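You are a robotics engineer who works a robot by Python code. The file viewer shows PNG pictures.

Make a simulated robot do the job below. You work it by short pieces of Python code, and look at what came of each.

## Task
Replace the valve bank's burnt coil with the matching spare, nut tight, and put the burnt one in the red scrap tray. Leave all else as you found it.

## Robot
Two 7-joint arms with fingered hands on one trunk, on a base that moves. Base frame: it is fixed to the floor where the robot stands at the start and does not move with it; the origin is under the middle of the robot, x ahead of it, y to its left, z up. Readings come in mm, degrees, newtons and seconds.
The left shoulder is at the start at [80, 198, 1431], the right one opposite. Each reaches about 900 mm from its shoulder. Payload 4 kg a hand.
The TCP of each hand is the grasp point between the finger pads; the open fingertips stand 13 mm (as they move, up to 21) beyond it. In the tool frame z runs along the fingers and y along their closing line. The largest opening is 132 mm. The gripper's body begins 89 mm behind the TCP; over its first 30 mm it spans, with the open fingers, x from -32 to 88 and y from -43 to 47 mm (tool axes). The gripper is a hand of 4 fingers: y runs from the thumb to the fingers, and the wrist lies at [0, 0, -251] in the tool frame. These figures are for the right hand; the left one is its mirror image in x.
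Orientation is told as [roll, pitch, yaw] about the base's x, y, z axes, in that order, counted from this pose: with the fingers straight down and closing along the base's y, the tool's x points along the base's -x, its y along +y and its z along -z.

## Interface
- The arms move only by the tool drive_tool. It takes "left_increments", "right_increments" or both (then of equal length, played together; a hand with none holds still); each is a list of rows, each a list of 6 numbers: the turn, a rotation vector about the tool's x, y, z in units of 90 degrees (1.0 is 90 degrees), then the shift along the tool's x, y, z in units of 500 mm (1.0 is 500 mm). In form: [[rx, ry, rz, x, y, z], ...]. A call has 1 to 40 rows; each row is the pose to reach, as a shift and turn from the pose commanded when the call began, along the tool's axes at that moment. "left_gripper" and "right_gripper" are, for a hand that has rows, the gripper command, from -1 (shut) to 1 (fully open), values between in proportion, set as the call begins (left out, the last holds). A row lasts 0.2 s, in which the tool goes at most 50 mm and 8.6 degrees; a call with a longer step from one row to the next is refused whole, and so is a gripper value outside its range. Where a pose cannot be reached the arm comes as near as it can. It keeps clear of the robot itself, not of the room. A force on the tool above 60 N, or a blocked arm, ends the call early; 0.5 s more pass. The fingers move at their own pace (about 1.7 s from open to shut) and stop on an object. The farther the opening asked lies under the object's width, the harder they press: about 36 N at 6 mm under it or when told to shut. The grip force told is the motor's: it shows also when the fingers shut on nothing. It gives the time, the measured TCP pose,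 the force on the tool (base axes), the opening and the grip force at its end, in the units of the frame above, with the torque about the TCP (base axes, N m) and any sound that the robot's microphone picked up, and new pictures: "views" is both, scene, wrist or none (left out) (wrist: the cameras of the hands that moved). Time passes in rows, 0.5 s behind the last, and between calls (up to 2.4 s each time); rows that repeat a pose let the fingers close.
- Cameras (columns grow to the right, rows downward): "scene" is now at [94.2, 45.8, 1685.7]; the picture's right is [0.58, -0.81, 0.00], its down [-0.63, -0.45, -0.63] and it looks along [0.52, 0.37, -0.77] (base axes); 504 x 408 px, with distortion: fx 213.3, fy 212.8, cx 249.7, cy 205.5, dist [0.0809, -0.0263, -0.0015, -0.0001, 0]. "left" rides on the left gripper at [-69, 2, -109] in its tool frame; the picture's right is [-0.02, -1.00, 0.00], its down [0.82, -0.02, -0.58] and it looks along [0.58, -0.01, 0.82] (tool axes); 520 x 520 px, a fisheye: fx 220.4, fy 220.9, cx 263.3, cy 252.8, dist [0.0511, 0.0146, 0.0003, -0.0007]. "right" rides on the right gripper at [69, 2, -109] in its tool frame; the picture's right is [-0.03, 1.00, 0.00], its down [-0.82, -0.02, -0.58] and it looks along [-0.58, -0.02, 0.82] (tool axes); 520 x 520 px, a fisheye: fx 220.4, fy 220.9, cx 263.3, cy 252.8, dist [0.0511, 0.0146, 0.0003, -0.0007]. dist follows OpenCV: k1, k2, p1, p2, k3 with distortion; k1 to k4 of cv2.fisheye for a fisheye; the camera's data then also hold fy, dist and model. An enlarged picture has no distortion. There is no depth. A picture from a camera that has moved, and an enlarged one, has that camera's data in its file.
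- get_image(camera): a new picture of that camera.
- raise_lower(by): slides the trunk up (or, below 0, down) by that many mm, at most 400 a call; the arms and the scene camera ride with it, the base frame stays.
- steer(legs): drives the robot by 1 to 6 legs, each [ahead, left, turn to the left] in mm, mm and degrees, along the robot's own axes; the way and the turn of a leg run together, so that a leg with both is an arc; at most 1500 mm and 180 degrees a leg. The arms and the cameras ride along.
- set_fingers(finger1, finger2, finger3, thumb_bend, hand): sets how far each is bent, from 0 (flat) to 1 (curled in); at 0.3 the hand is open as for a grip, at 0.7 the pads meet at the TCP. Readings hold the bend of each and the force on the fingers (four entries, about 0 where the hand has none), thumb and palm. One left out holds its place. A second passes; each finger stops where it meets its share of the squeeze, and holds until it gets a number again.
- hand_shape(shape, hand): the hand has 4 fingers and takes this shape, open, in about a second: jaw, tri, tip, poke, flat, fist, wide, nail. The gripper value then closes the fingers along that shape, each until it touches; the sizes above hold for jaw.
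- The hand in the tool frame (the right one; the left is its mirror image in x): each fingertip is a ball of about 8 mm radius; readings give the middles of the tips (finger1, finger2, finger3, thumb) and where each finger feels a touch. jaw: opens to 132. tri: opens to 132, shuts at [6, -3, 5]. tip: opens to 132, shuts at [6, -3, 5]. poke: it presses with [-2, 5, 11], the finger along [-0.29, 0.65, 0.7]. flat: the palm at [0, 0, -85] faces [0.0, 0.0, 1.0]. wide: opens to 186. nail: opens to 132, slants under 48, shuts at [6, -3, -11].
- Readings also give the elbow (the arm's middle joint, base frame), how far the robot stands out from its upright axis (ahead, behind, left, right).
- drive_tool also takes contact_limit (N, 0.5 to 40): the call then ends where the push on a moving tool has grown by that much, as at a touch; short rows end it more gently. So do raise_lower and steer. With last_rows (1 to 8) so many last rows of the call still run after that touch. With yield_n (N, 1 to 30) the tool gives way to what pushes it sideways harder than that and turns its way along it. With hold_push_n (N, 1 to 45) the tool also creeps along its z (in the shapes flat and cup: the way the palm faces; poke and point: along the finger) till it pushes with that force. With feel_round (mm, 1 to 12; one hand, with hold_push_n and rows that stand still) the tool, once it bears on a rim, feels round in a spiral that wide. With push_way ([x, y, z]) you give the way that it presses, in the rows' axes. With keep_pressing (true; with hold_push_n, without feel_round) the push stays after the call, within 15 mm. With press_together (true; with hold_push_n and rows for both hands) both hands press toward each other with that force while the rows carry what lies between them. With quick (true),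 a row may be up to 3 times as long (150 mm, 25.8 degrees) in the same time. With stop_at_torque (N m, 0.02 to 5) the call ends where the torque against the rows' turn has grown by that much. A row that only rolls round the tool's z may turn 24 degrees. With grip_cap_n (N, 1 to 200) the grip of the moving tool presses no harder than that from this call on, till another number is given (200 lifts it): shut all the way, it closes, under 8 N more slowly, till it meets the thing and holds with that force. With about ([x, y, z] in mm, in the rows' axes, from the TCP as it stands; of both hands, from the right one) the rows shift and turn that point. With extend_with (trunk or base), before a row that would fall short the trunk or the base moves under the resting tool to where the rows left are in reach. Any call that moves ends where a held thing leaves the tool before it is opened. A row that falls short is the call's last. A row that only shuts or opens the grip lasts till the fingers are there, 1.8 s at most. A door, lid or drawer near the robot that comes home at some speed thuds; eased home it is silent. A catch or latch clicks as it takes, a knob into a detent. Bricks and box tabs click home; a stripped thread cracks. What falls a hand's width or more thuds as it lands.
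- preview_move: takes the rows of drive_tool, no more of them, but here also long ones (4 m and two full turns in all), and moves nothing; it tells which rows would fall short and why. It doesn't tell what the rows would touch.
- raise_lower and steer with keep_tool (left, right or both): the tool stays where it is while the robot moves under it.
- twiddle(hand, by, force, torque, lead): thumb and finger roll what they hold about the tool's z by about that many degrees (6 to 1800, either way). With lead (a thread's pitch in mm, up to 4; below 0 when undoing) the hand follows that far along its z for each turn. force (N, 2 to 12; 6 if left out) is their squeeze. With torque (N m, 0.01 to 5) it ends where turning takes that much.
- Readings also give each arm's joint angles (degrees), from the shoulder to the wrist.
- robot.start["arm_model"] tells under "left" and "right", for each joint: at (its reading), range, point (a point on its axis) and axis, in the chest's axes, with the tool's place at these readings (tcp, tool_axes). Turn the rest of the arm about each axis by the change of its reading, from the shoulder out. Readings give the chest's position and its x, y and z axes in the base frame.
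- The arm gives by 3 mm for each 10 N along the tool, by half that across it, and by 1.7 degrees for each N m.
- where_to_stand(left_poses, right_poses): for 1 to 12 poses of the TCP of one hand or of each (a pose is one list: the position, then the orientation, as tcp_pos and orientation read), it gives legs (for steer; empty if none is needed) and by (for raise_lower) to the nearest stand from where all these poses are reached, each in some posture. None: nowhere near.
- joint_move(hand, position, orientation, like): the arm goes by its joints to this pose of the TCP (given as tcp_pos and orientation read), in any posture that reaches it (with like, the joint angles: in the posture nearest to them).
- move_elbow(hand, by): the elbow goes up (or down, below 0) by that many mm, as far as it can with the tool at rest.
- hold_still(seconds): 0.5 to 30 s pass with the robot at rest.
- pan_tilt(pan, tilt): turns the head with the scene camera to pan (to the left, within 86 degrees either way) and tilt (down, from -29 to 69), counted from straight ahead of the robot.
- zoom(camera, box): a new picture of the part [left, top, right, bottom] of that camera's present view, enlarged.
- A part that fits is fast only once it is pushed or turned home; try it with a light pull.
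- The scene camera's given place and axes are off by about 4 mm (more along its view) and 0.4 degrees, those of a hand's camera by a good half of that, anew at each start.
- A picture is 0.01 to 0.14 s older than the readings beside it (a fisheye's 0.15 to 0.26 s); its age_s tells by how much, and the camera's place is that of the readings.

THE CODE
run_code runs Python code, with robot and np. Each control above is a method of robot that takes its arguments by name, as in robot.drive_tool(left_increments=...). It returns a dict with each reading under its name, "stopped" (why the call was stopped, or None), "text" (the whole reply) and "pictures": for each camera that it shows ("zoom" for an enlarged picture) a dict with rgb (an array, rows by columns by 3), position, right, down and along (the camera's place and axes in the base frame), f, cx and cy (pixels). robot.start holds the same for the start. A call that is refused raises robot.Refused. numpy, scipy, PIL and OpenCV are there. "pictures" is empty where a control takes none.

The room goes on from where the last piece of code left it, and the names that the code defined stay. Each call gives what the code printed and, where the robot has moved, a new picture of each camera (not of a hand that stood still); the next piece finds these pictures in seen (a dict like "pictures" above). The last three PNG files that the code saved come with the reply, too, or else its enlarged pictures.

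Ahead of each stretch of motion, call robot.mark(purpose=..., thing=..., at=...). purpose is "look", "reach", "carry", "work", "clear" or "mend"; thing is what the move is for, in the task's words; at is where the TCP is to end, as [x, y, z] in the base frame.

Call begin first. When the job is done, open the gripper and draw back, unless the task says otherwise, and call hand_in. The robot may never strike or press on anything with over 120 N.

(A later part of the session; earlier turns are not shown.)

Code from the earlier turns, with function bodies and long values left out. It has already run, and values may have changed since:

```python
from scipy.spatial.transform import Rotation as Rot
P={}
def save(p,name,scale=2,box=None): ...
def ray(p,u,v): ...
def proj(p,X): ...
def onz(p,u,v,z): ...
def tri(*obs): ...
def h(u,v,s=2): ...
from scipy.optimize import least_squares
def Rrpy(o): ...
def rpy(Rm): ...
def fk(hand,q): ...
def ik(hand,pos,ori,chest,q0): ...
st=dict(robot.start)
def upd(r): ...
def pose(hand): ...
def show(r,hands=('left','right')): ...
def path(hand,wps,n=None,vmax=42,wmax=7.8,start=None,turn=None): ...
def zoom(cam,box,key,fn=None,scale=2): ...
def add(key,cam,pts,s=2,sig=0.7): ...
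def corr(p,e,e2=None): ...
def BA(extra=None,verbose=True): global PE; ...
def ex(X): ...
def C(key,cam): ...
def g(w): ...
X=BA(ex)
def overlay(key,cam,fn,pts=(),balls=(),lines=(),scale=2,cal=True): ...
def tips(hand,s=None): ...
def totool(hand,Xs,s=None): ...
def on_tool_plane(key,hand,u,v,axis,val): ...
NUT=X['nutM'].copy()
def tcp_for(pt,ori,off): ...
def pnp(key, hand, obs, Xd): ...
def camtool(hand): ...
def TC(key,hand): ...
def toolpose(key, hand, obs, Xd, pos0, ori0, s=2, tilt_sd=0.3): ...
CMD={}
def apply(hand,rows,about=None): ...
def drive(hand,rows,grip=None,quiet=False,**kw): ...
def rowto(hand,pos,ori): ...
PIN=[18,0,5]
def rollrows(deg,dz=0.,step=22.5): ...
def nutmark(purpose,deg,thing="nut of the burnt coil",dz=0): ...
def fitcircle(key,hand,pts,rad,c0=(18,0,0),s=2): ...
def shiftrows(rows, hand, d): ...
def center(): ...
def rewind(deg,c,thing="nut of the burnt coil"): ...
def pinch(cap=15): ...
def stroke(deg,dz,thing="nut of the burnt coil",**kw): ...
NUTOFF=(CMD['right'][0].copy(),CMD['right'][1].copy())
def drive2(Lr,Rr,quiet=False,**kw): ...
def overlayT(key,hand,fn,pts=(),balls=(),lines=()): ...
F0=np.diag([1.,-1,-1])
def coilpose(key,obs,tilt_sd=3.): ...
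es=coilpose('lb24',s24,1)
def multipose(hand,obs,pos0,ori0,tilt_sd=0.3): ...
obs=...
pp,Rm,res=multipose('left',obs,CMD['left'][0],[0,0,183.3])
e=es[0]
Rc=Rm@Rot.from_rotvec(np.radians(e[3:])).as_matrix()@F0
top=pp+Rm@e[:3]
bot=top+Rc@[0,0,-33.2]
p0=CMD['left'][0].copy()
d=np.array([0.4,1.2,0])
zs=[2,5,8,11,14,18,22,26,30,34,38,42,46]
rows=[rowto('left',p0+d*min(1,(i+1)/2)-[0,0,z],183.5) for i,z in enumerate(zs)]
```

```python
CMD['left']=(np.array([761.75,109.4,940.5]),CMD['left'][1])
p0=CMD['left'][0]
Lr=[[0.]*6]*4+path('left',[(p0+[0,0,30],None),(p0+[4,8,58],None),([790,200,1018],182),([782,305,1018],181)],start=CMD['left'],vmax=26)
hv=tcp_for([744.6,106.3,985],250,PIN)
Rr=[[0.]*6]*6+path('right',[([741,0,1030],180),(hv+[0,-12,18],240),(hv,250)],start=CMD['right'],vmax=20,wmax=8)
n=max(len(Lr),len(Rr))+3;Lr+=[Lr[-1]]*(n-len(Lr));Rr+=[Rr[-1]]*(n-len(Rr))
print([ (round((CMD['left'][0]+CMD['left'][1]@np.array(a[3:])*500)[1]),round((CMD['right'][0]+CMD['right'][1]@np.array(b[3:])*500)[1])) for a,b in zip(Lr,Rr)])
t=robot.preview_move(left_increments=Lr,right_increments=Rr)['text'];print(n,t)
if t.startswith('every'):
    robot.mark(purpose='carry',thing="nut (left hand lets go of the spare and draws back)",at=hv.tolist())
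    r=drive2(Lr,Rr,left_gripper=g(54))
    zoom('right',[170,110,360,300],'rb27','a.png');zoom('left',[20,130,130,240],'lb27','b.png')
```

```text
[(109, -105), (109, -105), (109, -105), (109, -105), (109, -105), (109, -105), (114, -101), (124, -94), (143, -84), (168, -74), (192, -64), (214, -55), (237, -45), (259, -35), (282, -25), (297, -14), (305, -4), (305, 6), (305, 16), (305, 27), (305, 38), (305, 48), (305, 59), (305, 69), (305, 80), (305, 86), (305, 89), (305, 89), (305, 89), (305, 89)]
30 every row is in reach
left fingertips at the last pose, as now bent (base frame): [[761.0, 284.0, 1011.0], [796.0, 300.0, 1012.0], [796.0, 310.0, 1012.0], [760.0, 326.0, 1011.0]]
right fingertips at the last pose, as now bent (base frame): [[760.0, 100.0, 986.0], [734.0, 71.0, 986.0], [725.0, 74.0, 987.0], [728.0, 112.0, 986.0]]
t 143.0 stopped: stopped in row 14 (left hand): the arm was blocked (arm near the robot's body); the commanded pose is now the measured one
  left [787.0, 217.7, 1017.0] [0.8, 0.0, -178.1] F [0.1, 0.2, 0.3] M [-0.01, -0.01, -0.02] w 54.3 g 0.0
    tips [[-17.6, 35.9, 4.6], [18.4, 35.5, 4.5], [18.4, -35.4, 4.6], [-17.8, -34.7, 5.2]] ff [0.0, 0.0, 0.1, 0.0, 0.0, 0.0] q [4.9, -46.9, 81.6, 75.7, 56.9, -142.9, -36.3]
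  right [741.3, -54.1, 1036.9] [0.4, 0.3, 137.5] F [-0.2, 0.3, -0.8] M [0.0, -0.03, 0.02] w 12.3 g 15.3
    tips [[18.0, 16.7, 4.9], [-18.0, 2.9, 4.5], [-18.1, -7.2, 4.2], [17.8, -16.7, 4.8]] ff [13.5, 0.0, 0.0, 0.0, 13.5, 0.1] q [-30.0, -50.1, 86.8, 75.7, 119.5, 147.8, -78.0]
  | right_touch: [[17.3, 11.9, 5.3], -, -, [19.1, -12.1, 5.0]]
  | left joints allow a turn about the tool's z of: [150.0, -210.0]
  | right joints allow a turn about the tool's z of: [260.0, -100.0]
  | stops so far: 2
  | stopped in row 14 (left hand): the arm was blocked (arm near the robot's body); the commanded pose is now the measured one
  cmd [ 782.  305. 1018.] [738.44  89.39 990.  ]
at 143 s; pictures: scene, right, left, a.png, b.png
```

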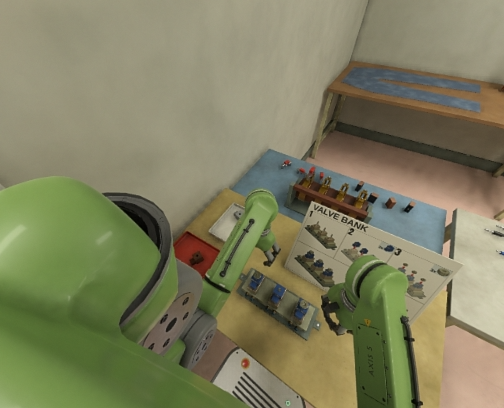

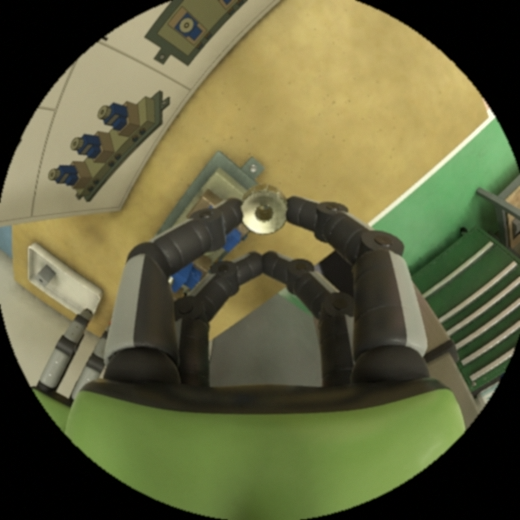

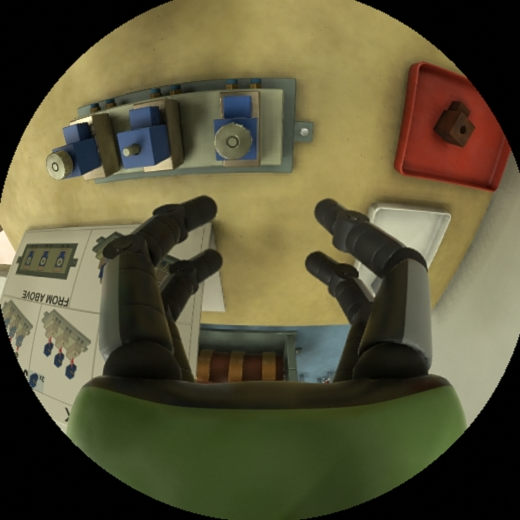

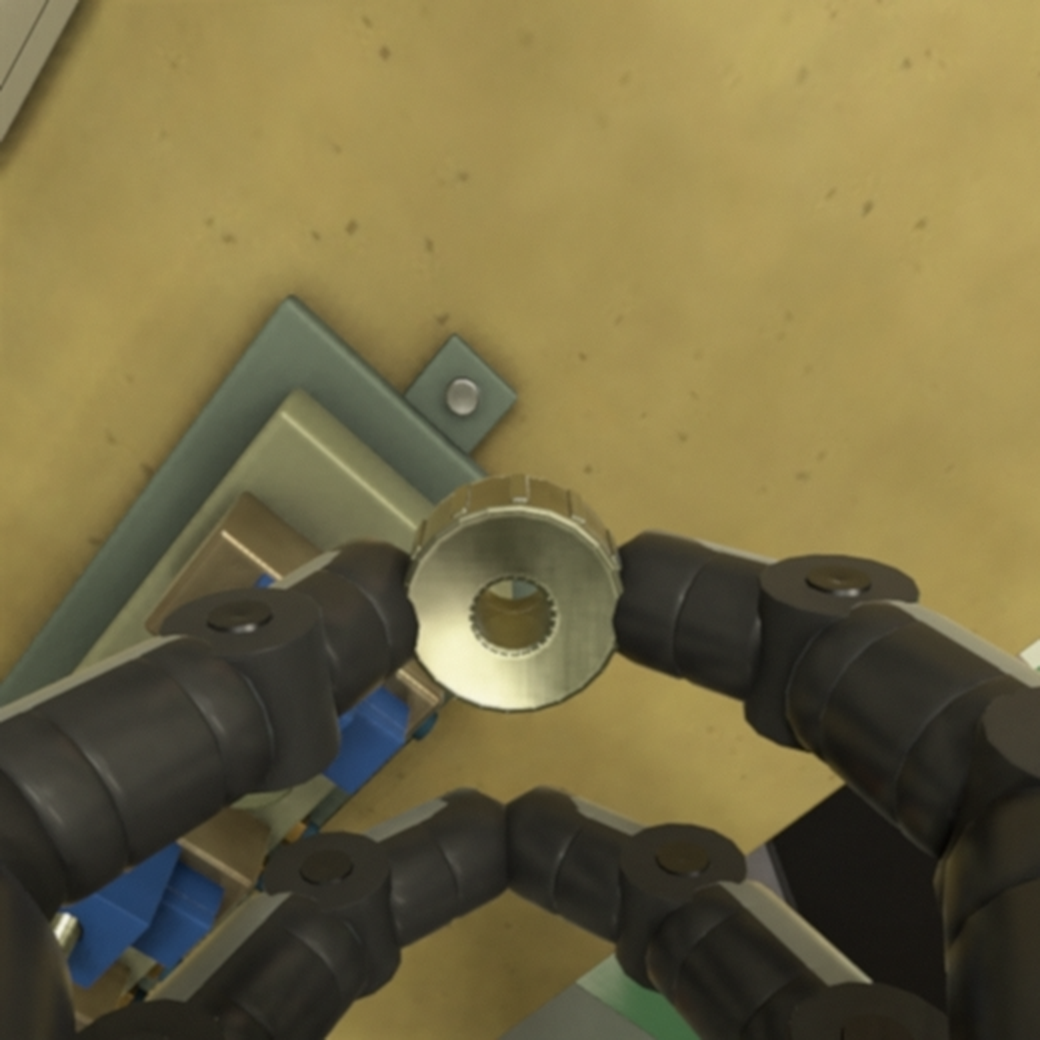

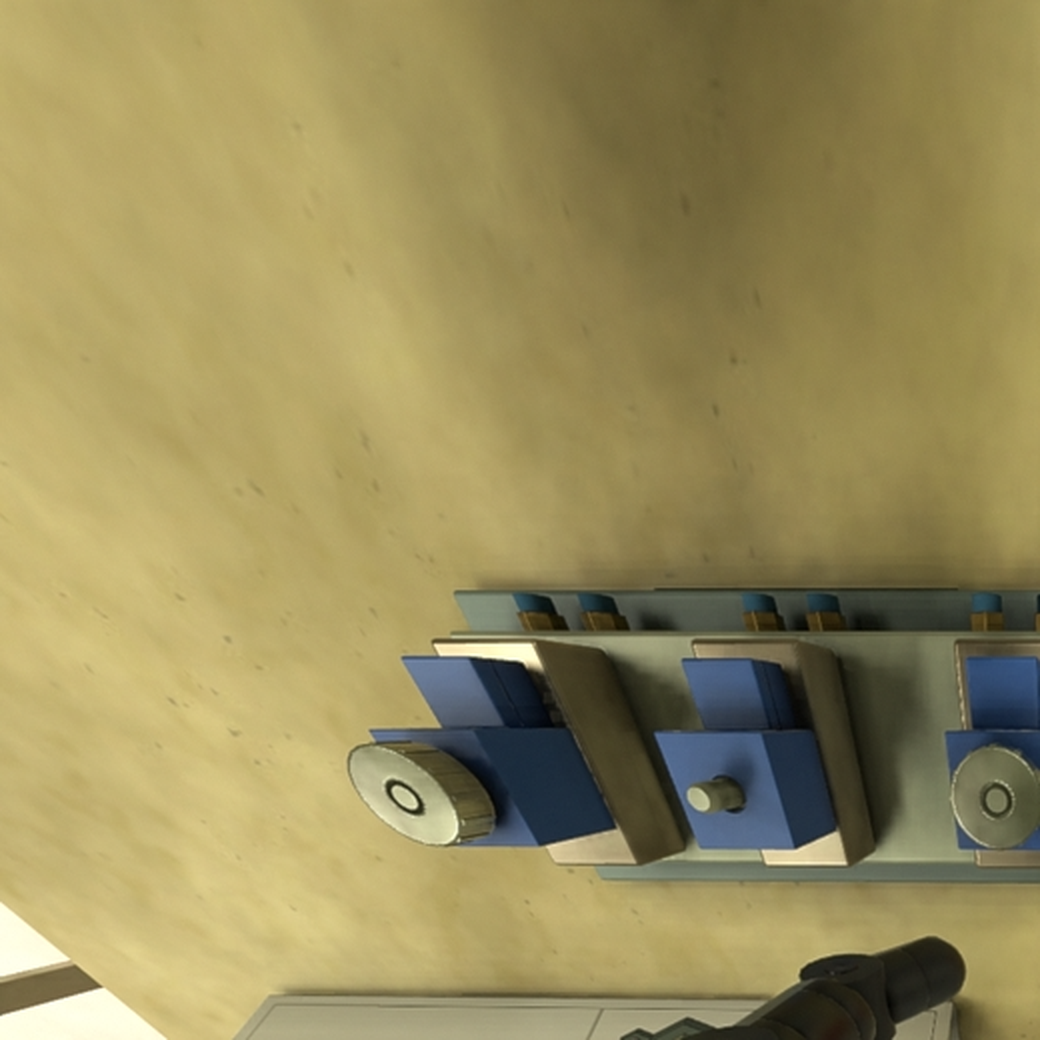

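```python
CMD['left']=pose('left');CMD['right']=pose('right')
Lr=path('left',[([822,240,1012],181),([825,285,1008],181),([803,315,1008],181)],start=CMD['left'],vmax=16)
Rr=path('right',[([741,10,1025],188),(hv+[0,-12,18],240),(hv,250)],start=CMD['right'],vmax=20,wmax=8)
n=max(len(Lr),len(Rr))+3;Lr+=[Lr[-1]]*(n-len(Lr));Rr+=[Rr[-1]]*(n-len(Rr))
t=robot.preview_move(left_increments=Lr,right_increments=Rr)['text'];print(n,t)
if t.startswith('every'):
    robot.mark(purpose='carry',thing="nut",at=hv.tolist())
    r=drive2(Lr,Rr)
    zoom('right',[170,110,360,300],'rb27','a.png');P['l27']=robot.get_image(camera='left')['pictures']['left'];print(proj(C('l27','left'),NUT))
```

```text
18 every row is in reach
left fingertips at the last pose, as now bent (base frame): [[785.0, 280.0, 1003.0], [821.0, 281.0, 1003.0], [819.0, 351.0, 1003.0], [783.0, 350.0, 1003.0]]
right fingertips at the last pose, as now bent (base frame): [[760.0, 101.0, 986.0], [735.0, 72.0, 986.0], [725.0, 76.0, 987.0], [728.0, 113.0, 986.0]]
t 147.5 stopped: None
  left [801.7, 314.4, 1007.7] [-0.3, 0.3, -179.0] F [-0.1, 0.1, 0.8] M [-0.02, 0.01, 0.01] w 54.3 g 0.1
    tips [[-17.6, 35.9, 4.6], [18.4, 35.5, 4.5], [18.4, -35.4, 4.6], [-17.8, -34.7, 5.2]] ff [0.0, 0.1, 0.0, 0.0, 0.1, 0.0] q [20.7, -36.0, 76.4, 70.4, 56.2, -143.1, -53.2]
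  right [739.2, 89.0, 991.4] [-0.1, 0.1, -110.2] F [0.0, 1.6, -1.4] M [-0.02, -0.04, -0.03] w 12.3 g 14.9
    tips [[18.0, 16.7, 4.9], [-18.0, 2.9, 4.5], [-18.1, -7.2, 4.2], [17.8, -16.7, 4.8]] ff [13.4, 0.1, 0.0, 0.0, 13.3, 0.0] q [-48.8, -29.7, 86.1, 45.5, 134.9, 127.0, -156.4]
  | left_mean force: [0.0, -0.15, -0.12]
  | right_mean force: [-0.22, -0.24, -0.63]
  | right_touch: [[18.4, 12.4, 4.4], -, -, [19.1, -11.9, 4.5]]
  | left joints allow a turn about the tool's z of: [130.0, -70.0]
  | right joints allow a turn about the tool's z of: [350.0, -20.0]
  | stops so far: 2
  cmd [ 803.  315. 1008.] [738.44  89.39 990.  ]
[[ 28.7  155.25]]
at 148 s; pictures: scene, right, left, a.png
```

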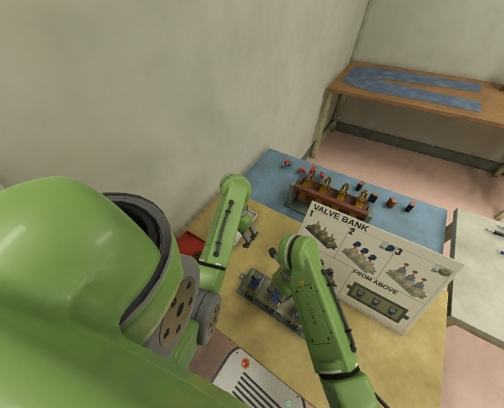

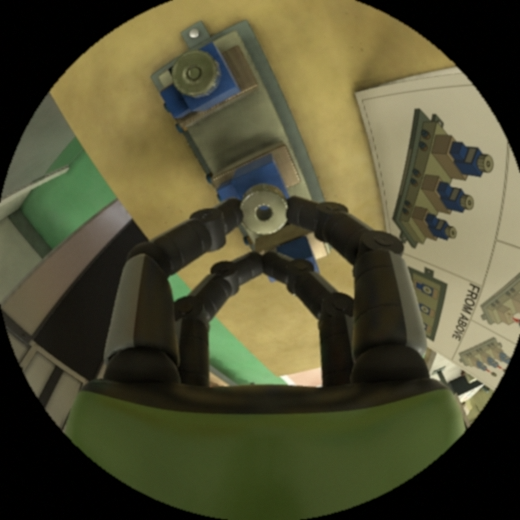

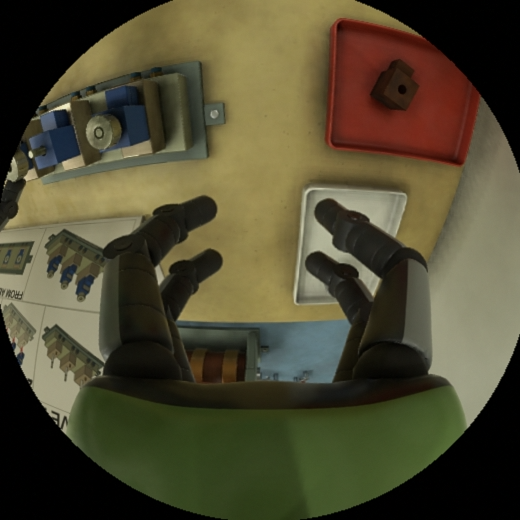

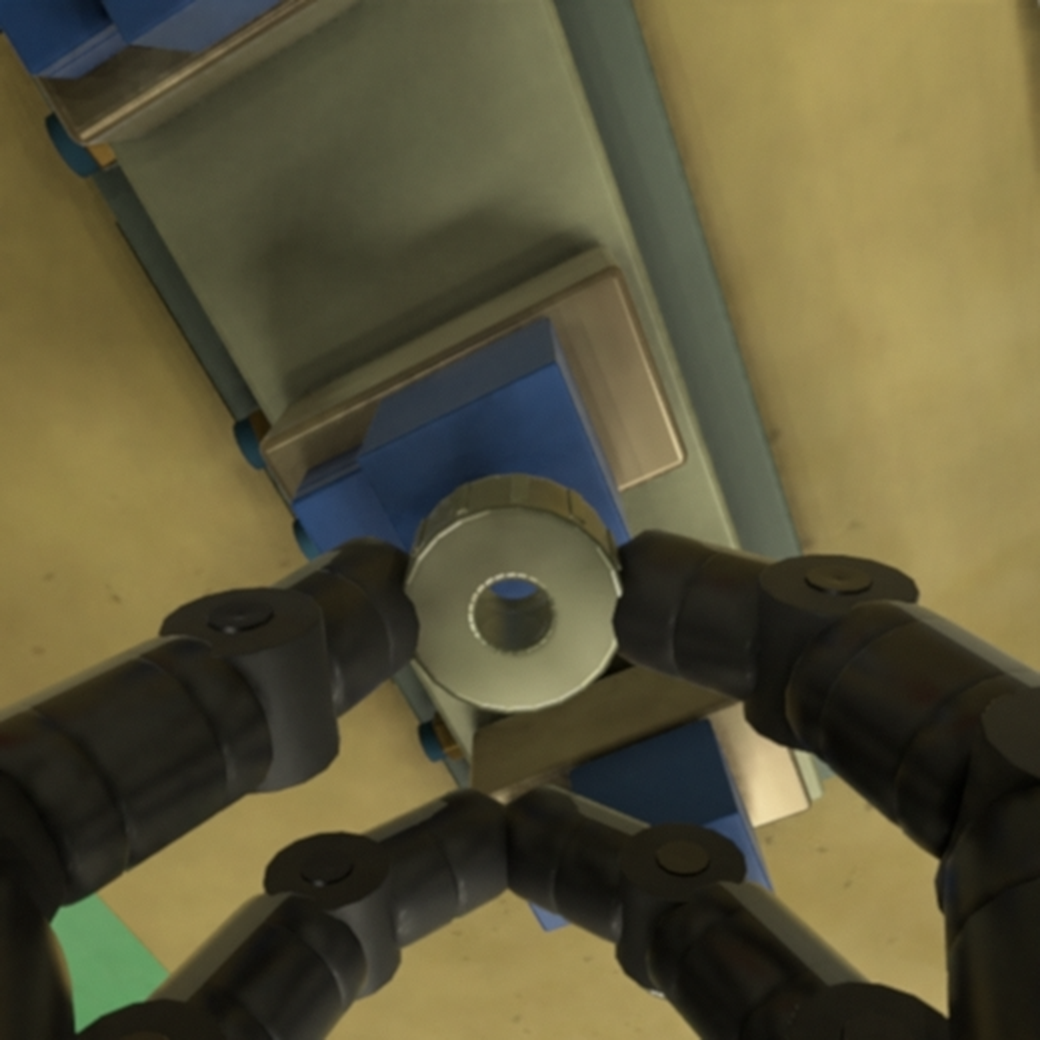

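```python
o27=dict(kFL=(267,450),kBL=(617,272),kBR=(682,460),BBL=(548,318),TBL=(556,362),TFL=(359,459),CFL=(296,499),BFL=(381,400))
o17=dict(kFL=(205,359),kBL=(676,163),kBR=(741,408),BBL=(581,213),BFL=(355,303),CFL=(233,441),TFL=(328,388))
for key,ob,o,pz in [('rb27',o27,[0,0,250],CMD['right'][0]),('rb17',o17,[0,0,254],NUTOFF[0])]:
    pp,Rm,res=toolpose(key,'right',ob,X,pz,o,tilt_sd=0.15);print(key,pp,rpy(Rm),res,'stem in tool',(NUT-pp)@Rm)
print('nut27',fitcircle('rb27','right',[(513,505),(512,711),(430,545),(596,548),(440,682),(588,680)],12.9))
print('hole27',fitcircle('rb27','right',[(470,613),(555,613),(512,574),(512,653)],4.9), 'hole17',fitcircle('rb17','right',[(459,551),(558,551),(508,504),(508,597)],4.9))
zoom('left',[2,125,72,185],'lb27','a.png');zoom('right',[160,15,240,105],'rn27','b.png');
```

```text
rb27 [740.33  92.19 991.55] [   0.02   -0.04 -109.86] 2.963128398273085 stem in tool [15.96 -2.   25.88]
rb17 [738.91  89.97 971.42] [   0.03   -0.09 -106.26] 6.335699164640886 stem in tool [18.57 -0.24  5.73]
nut27 [17.27 -0.16  1.05]
hole27 [19.02 -0.08 -2.57] hole17 [18.87 -0.43 -2.68]
at 148 s; pictures: a.png, b.png
```

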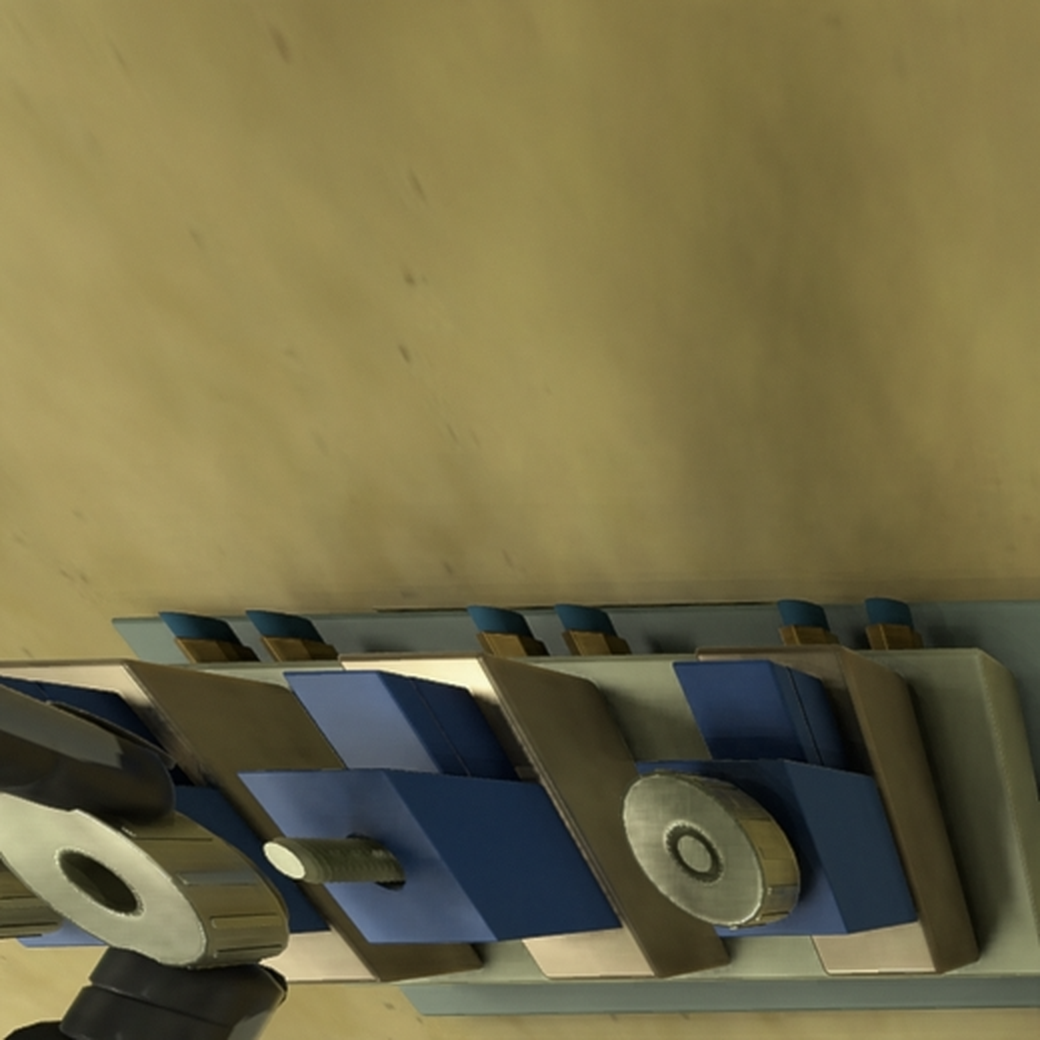

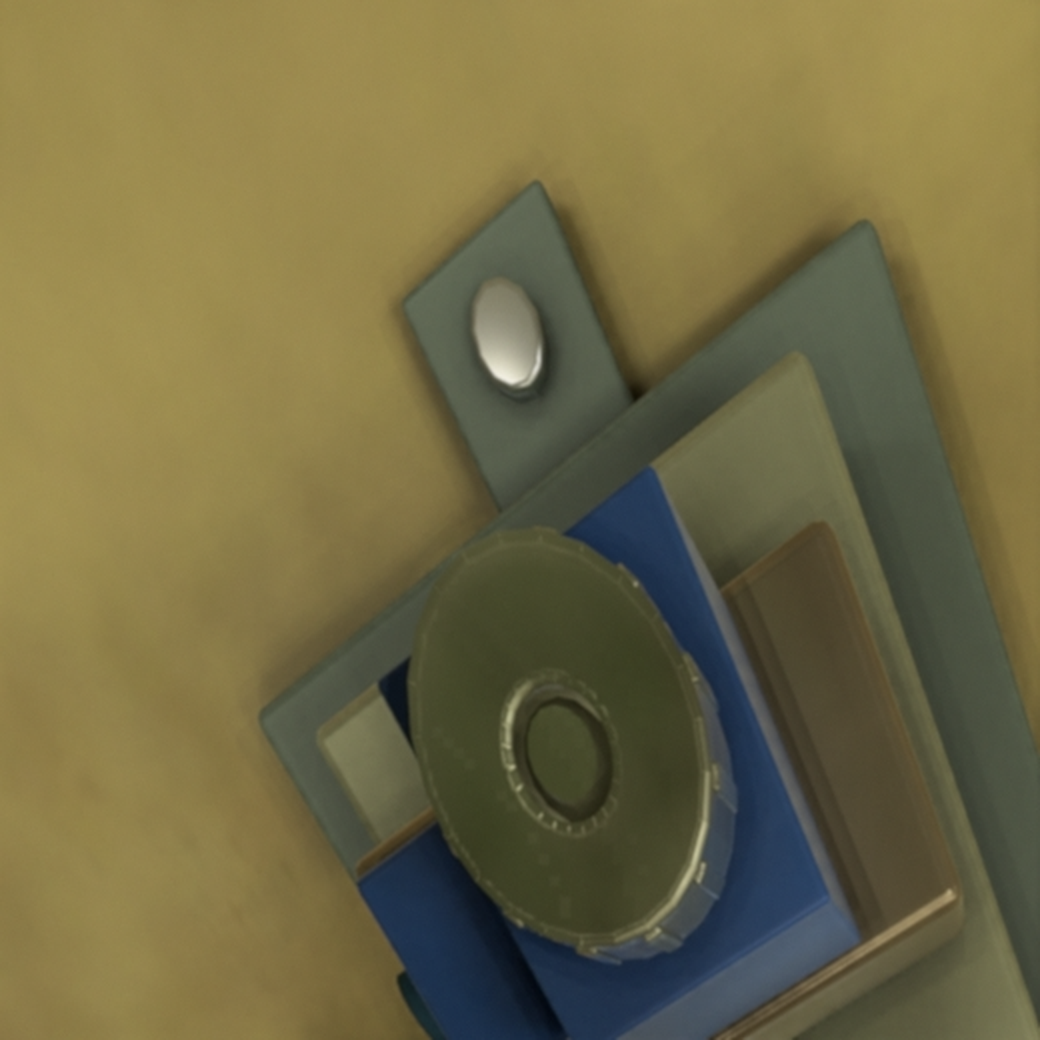

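```python
obs=[('rb27',n,*uv) for n,uv in o27.items()]+[('rn27','nutL',563,757),('rn27','boltL',507,333)]
pp,Rm,res=multipose('right',obs,CMD['right'][0],[0,0,250],0.15);print(pp,rpy(Rm),res.round(1),(NUT-pp)@Rm)
nuttop=pp+Rm@np.array([18.4,0,-1.5]);print('nut top by right cam',nuttop)
Lc=C('lb27','left')
a=onz(Lc,*h(285,859),NUT[2]);b=onz(Lc,*h(99,882),nuttop[2]);c_=onz(Lc,*h(695,853),NUT[2]);print('stem',a,'nutL',c_,'nut',b,b-a)
```

```text
[740.01  92.23 990.34] [   0.17   -0.39 -110.11] [-0.6  0.4 -0.8 -2.4  1.1  2.2  0.1 -0.8  0.1 -0.4 -0.2  0.3 -1.1  0.1  0.4  0.5 -0.2 -0.4  1.   1.  -2.8 -0.2] [16.18 -1.82 24.56]
nut top by right cam [746.34 109.51 991.71]
stem [743.21 110.88 965.66] nutL [738.37 195.05 965.66] nut [746.39 111.35 991.71] [ 3.18  0.47 26.05]
at 148 s; pictures: none, as the robot has not moved
```

```python
p0=CMD['right'][0].copy();d=np.array([-2.8,-1.7,0])
robot.mark(purpose='carry',thing="nut",at=(p0+d-[0,0,21]).tolist())
rows=[rowto('right',p0+d*f-[0,0,z],250) for f,z in [(.5,2),(1,5),(1,7),(1,7)]]
r=drive('right',rows)
zoom('right',[170,110,360,300],'rb28','a.png');zoom('left',[2,135,52,180],'lb28','b.png');zoom('right',[160,15,240,105],'rn28','c.png');
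```

```text
t 148.4 stopped: None
  right [735.4, 88.3, 984.3] [-0.1, 0.1, -110.2] F [-0.7, 0.5, -0.9] M [-0.03, 0.02, 0.02] w 12.3 g 15.1
    tips [[18.0, 16.7, 4.9], [-18.0, 2.9, 4.5], [-18.1, -7.2, 4.2], [17.8, -16.7, 4.8]] ff [13.4, 0.0, 0.0, 0.1, 13.4, 0.0] q [-48.9, -30.3, 85.1, 46.2, 135.7, 125.8, -155.6]
  | right_touch: [[18.0, 12.4, 4.7], -, -, [19.6, -12.1, 5.2]]
  | right joints allow a turn about the tool's z of: [350.0, -20.0]
  | stops so far: 2
  cmd [735.64  87.69 983.  ] [   0.    0. -110.]
at 148 s; pictures: scene, right, a.png, b.png, c.png
```

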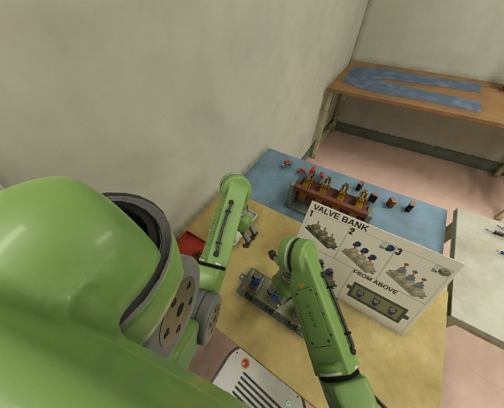

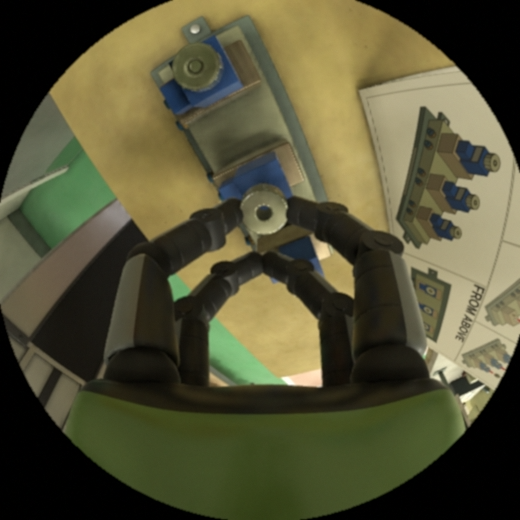

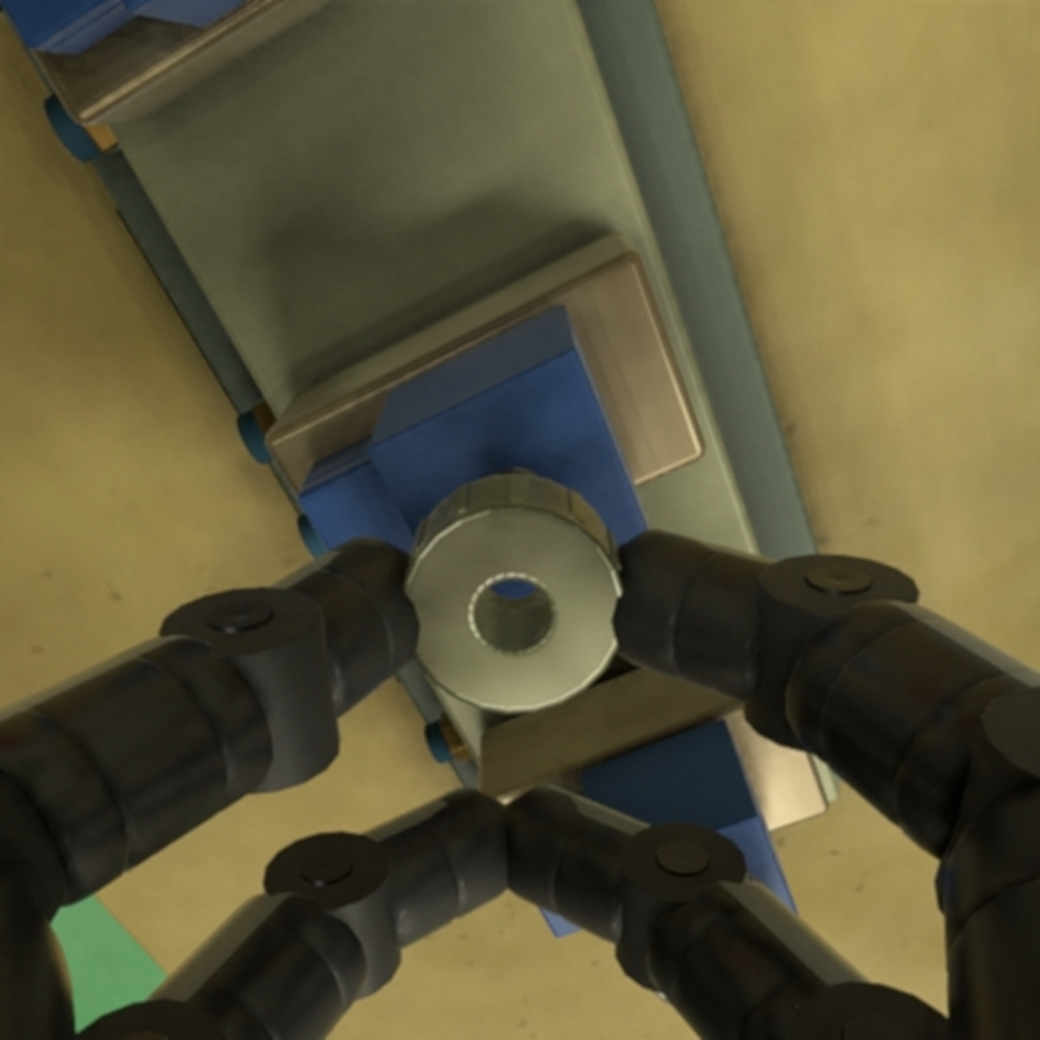

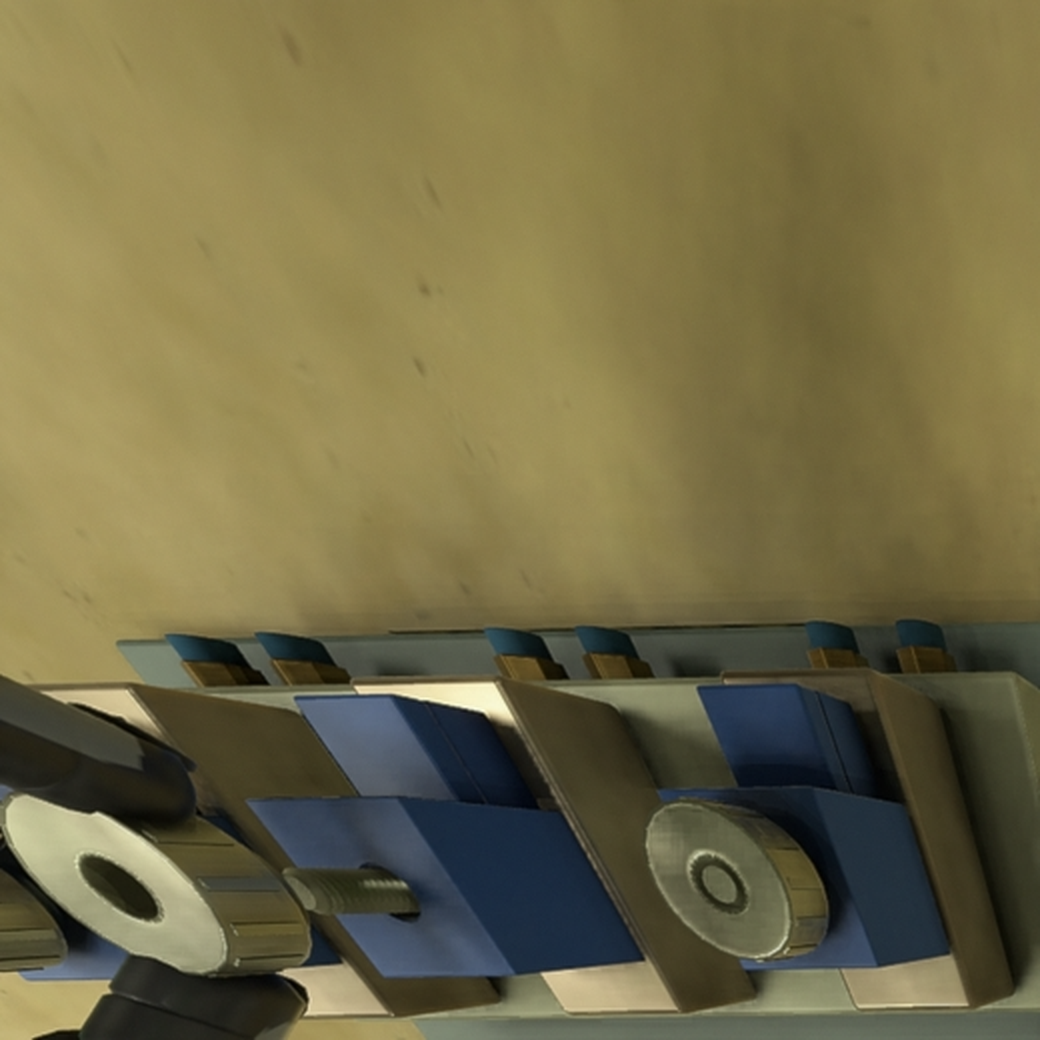

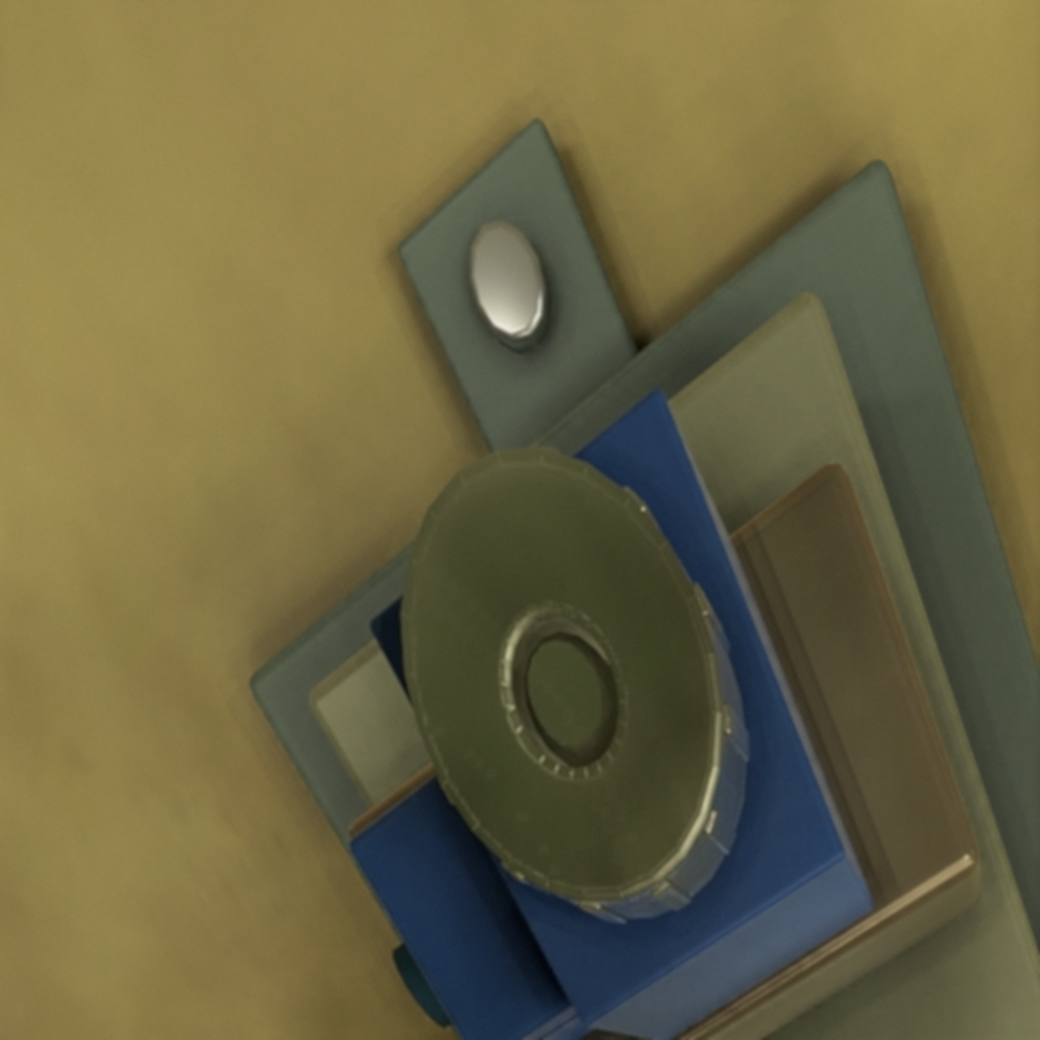

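```python
o28=dict(kFL=(271,441),kBL=(635,257),kBR=(702,455),BBL=(564,305),TBL=(575,349),TFL=(368,450),CFL=(301,495),BFL=(388,390))
obs=[('rb28',n,*uv) for n,uv in o28.items()]+[('rn28','nutL',566,692),('rn28','boltL',507,279)]
pp,Rm,res=multipose('right',obs,CMD['right'][0],[0,0,250],0.15);print(pp,rpy(Rm),(NUT-pp)@Rm)
nuttop=pp+Rm@np.array([18.4,0,-1.5]);print('nut top by right cam',nuttop,nuttop-NUT)
Lc=C('lb28','left')
a=onz(Lc,*h(295,889),NUT[2]);b=onz(Lc,*h(119,887),nuttop[2]);print(b-a)
```

```text
[736.94  90.41 985.27] [   0.2    -0.28 -109.96] [18.87  0.49 19.52]
nut top by right cam [743.22 107.71 986.68] [-0.65 -0.15 21.02]
[-0.25 -0.96 21.02]
at 148 s; pictures: none, as the robot has not moved
```

```python
p0=CMD['right'][0].copy();d=np.array([0.3,0.3,0]);z_read0=st['right_tcp_pos'][2]
robot.mark(purpose='carry',thing="nut",at=(p0+d-[0,0,17]).tolist())
rows=[rowto('right',p0+d-[0,0,z],250) for z in (2,4,6,8,10,12,14,16,17.5,19,20.5,22)]
r=drive('right',rows,contact_limit=4)
zoom('right',[180,130,350,300],'rb29','a.png');zoom('left',[2,135,52,180],'lb29','b.png');
```

```text
t 151.0 stopped: stopped in row 10 (right hand): the force on the tool changed by as much as was asked; the commanded pose now lies on the row's line, as far along as the tool got
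  right [734.6, 88.2, 968.0] [-0.2, 0.2, -110.2] F [-0.2, 0.6, 1.2] M [0.01, 0.05, 0.05] w 12.3 g 14.5
    tips [[18.0, 16.7, 4.9], [-18.0, 2.9, 4.5], [-18.1, -7.2, 4.2], [17.8, -16.7, 4.8]] ff [13.2, 0.1, 0.1, 0.1, 14.2, 0.0] q [-49.0, -29.3, 82.2, 46.5, 137.4, 123.1, -153.9]
  | right_touch: [[18.3, 11.9, 5.0], -, -, [18.4, -12.6, 4.4]]
  | right joints allow a turn about the tool's z of: [350.0, -20.0]
  | stops so far: 2
  | stopped in row 10 (right hand): the force on the tool changed by as much as was asked; the commanded pose now lies on the row's line, as far along as the tool got
  cmd [735.94  87.99 961.  ] [   0.    0. -110.]
at 151 s; pictures: scene, right, a.png, b.png
```

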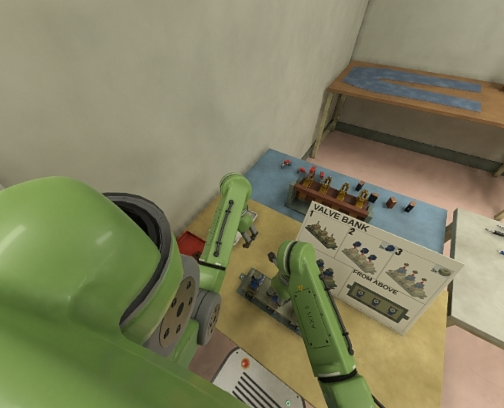

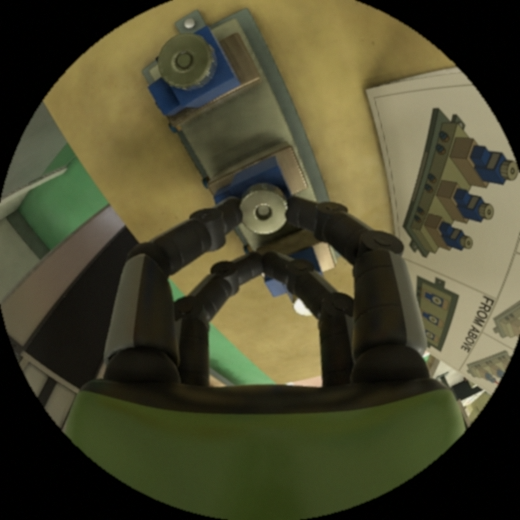

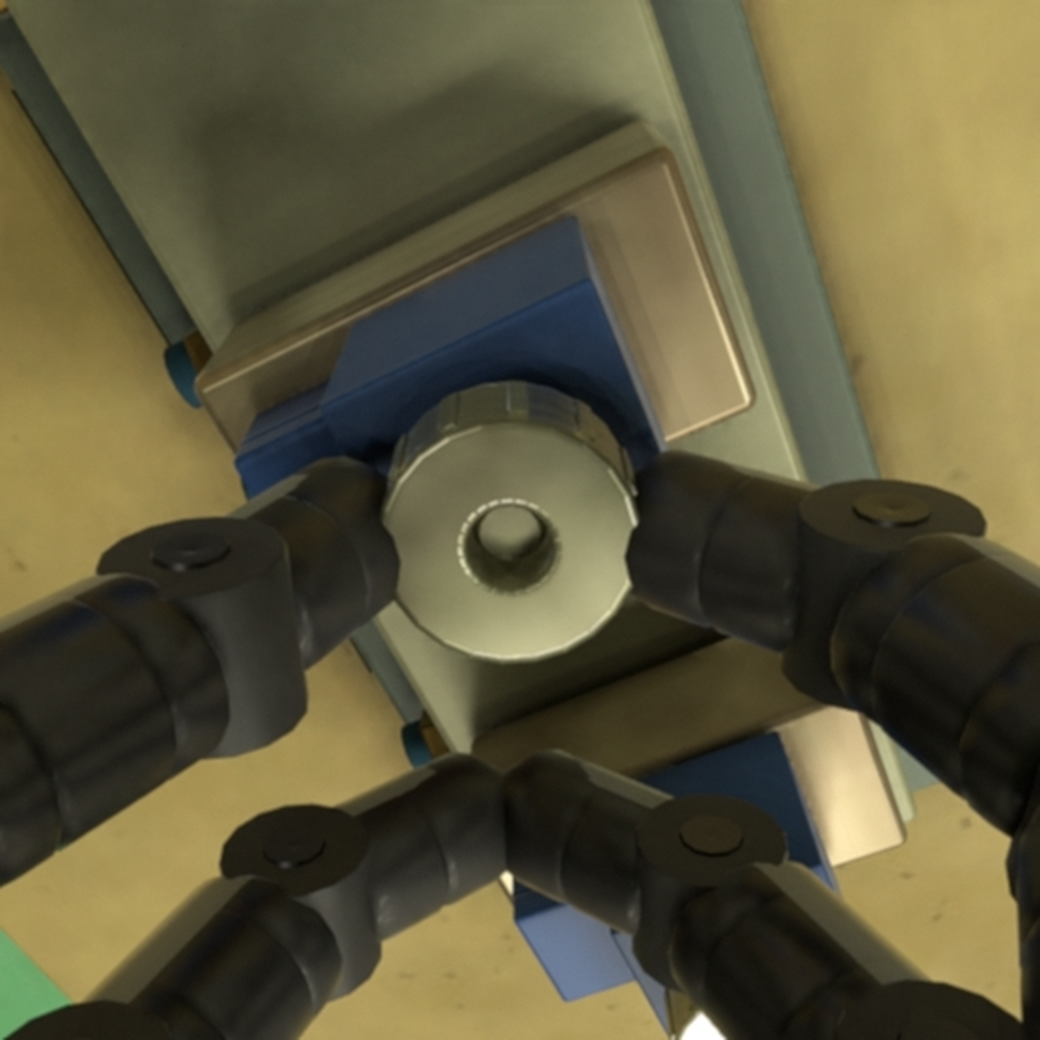

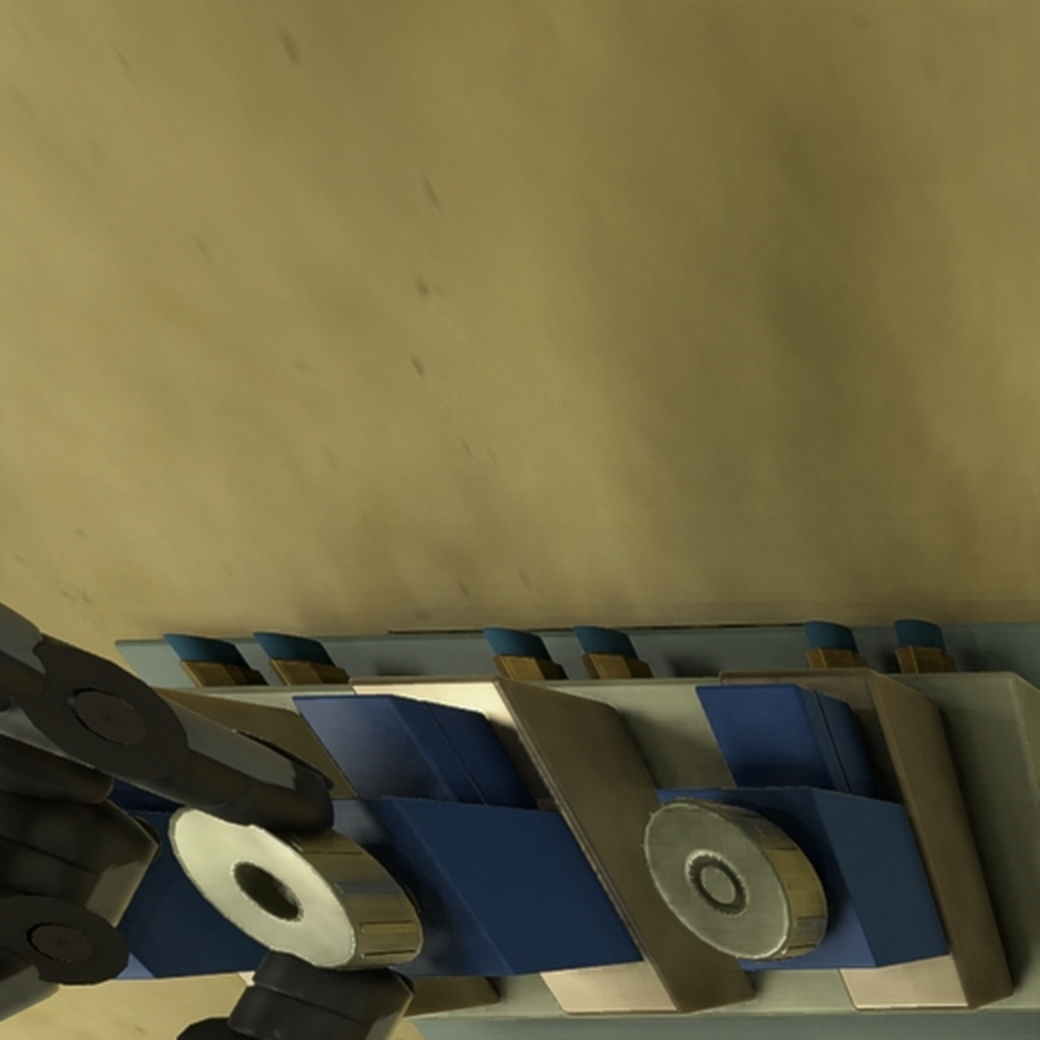

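```python
CMD['right']=(np.array([735.94,87.99,966.5]),CMD['right'][1])
nutmark('work',320,'nut',2.2)
rows=rollrows(320,1.2,8.5)
for i,x in enumerate(rows): x[5]+=min(1,(i+1)/2)*1.0/500
r=drive('right',rows,about=[18.5,0,5],stop_at_torque=0.25)
zoom('right',[180,130,350,300],'rb30','a.png');zoom('left',[2,135,52,180],'lb30','b.png');
```

```text
t 159.3 stopped: None
  right [747.2, 89.2, 966.9] [-0.1, 0.2, -70.5] F [-2.2, 1.1, 1.8] M [0.07, 0.01, 0.1] w 12.2 g 15.0
    tips [[18.0, 17.8, 5.3], [-18.0, 2.9, 4.5], [-18.1, -7.2, 4.2], [19.3, -16.2, 5.5]] ff [13.5, 0.0, 0.1, 0.0, 15.1, 0.0] q [-47.4, -2.8, 28.3, 89.0, 116.5, 152.3, 143.9]
  | right_touch: [[17.9, 12.9, 5.0], -, -, [19.8, -10.8, 5.2]]
  | right joints allow a turn about the tool's z of: [30.0, -340.0]
  | stops so far: 2
  cmd [748.59  87.99 964.3 ] [  0.   0. -70.]
at 159 s; pictures: scene, right, a.png, b.png
```

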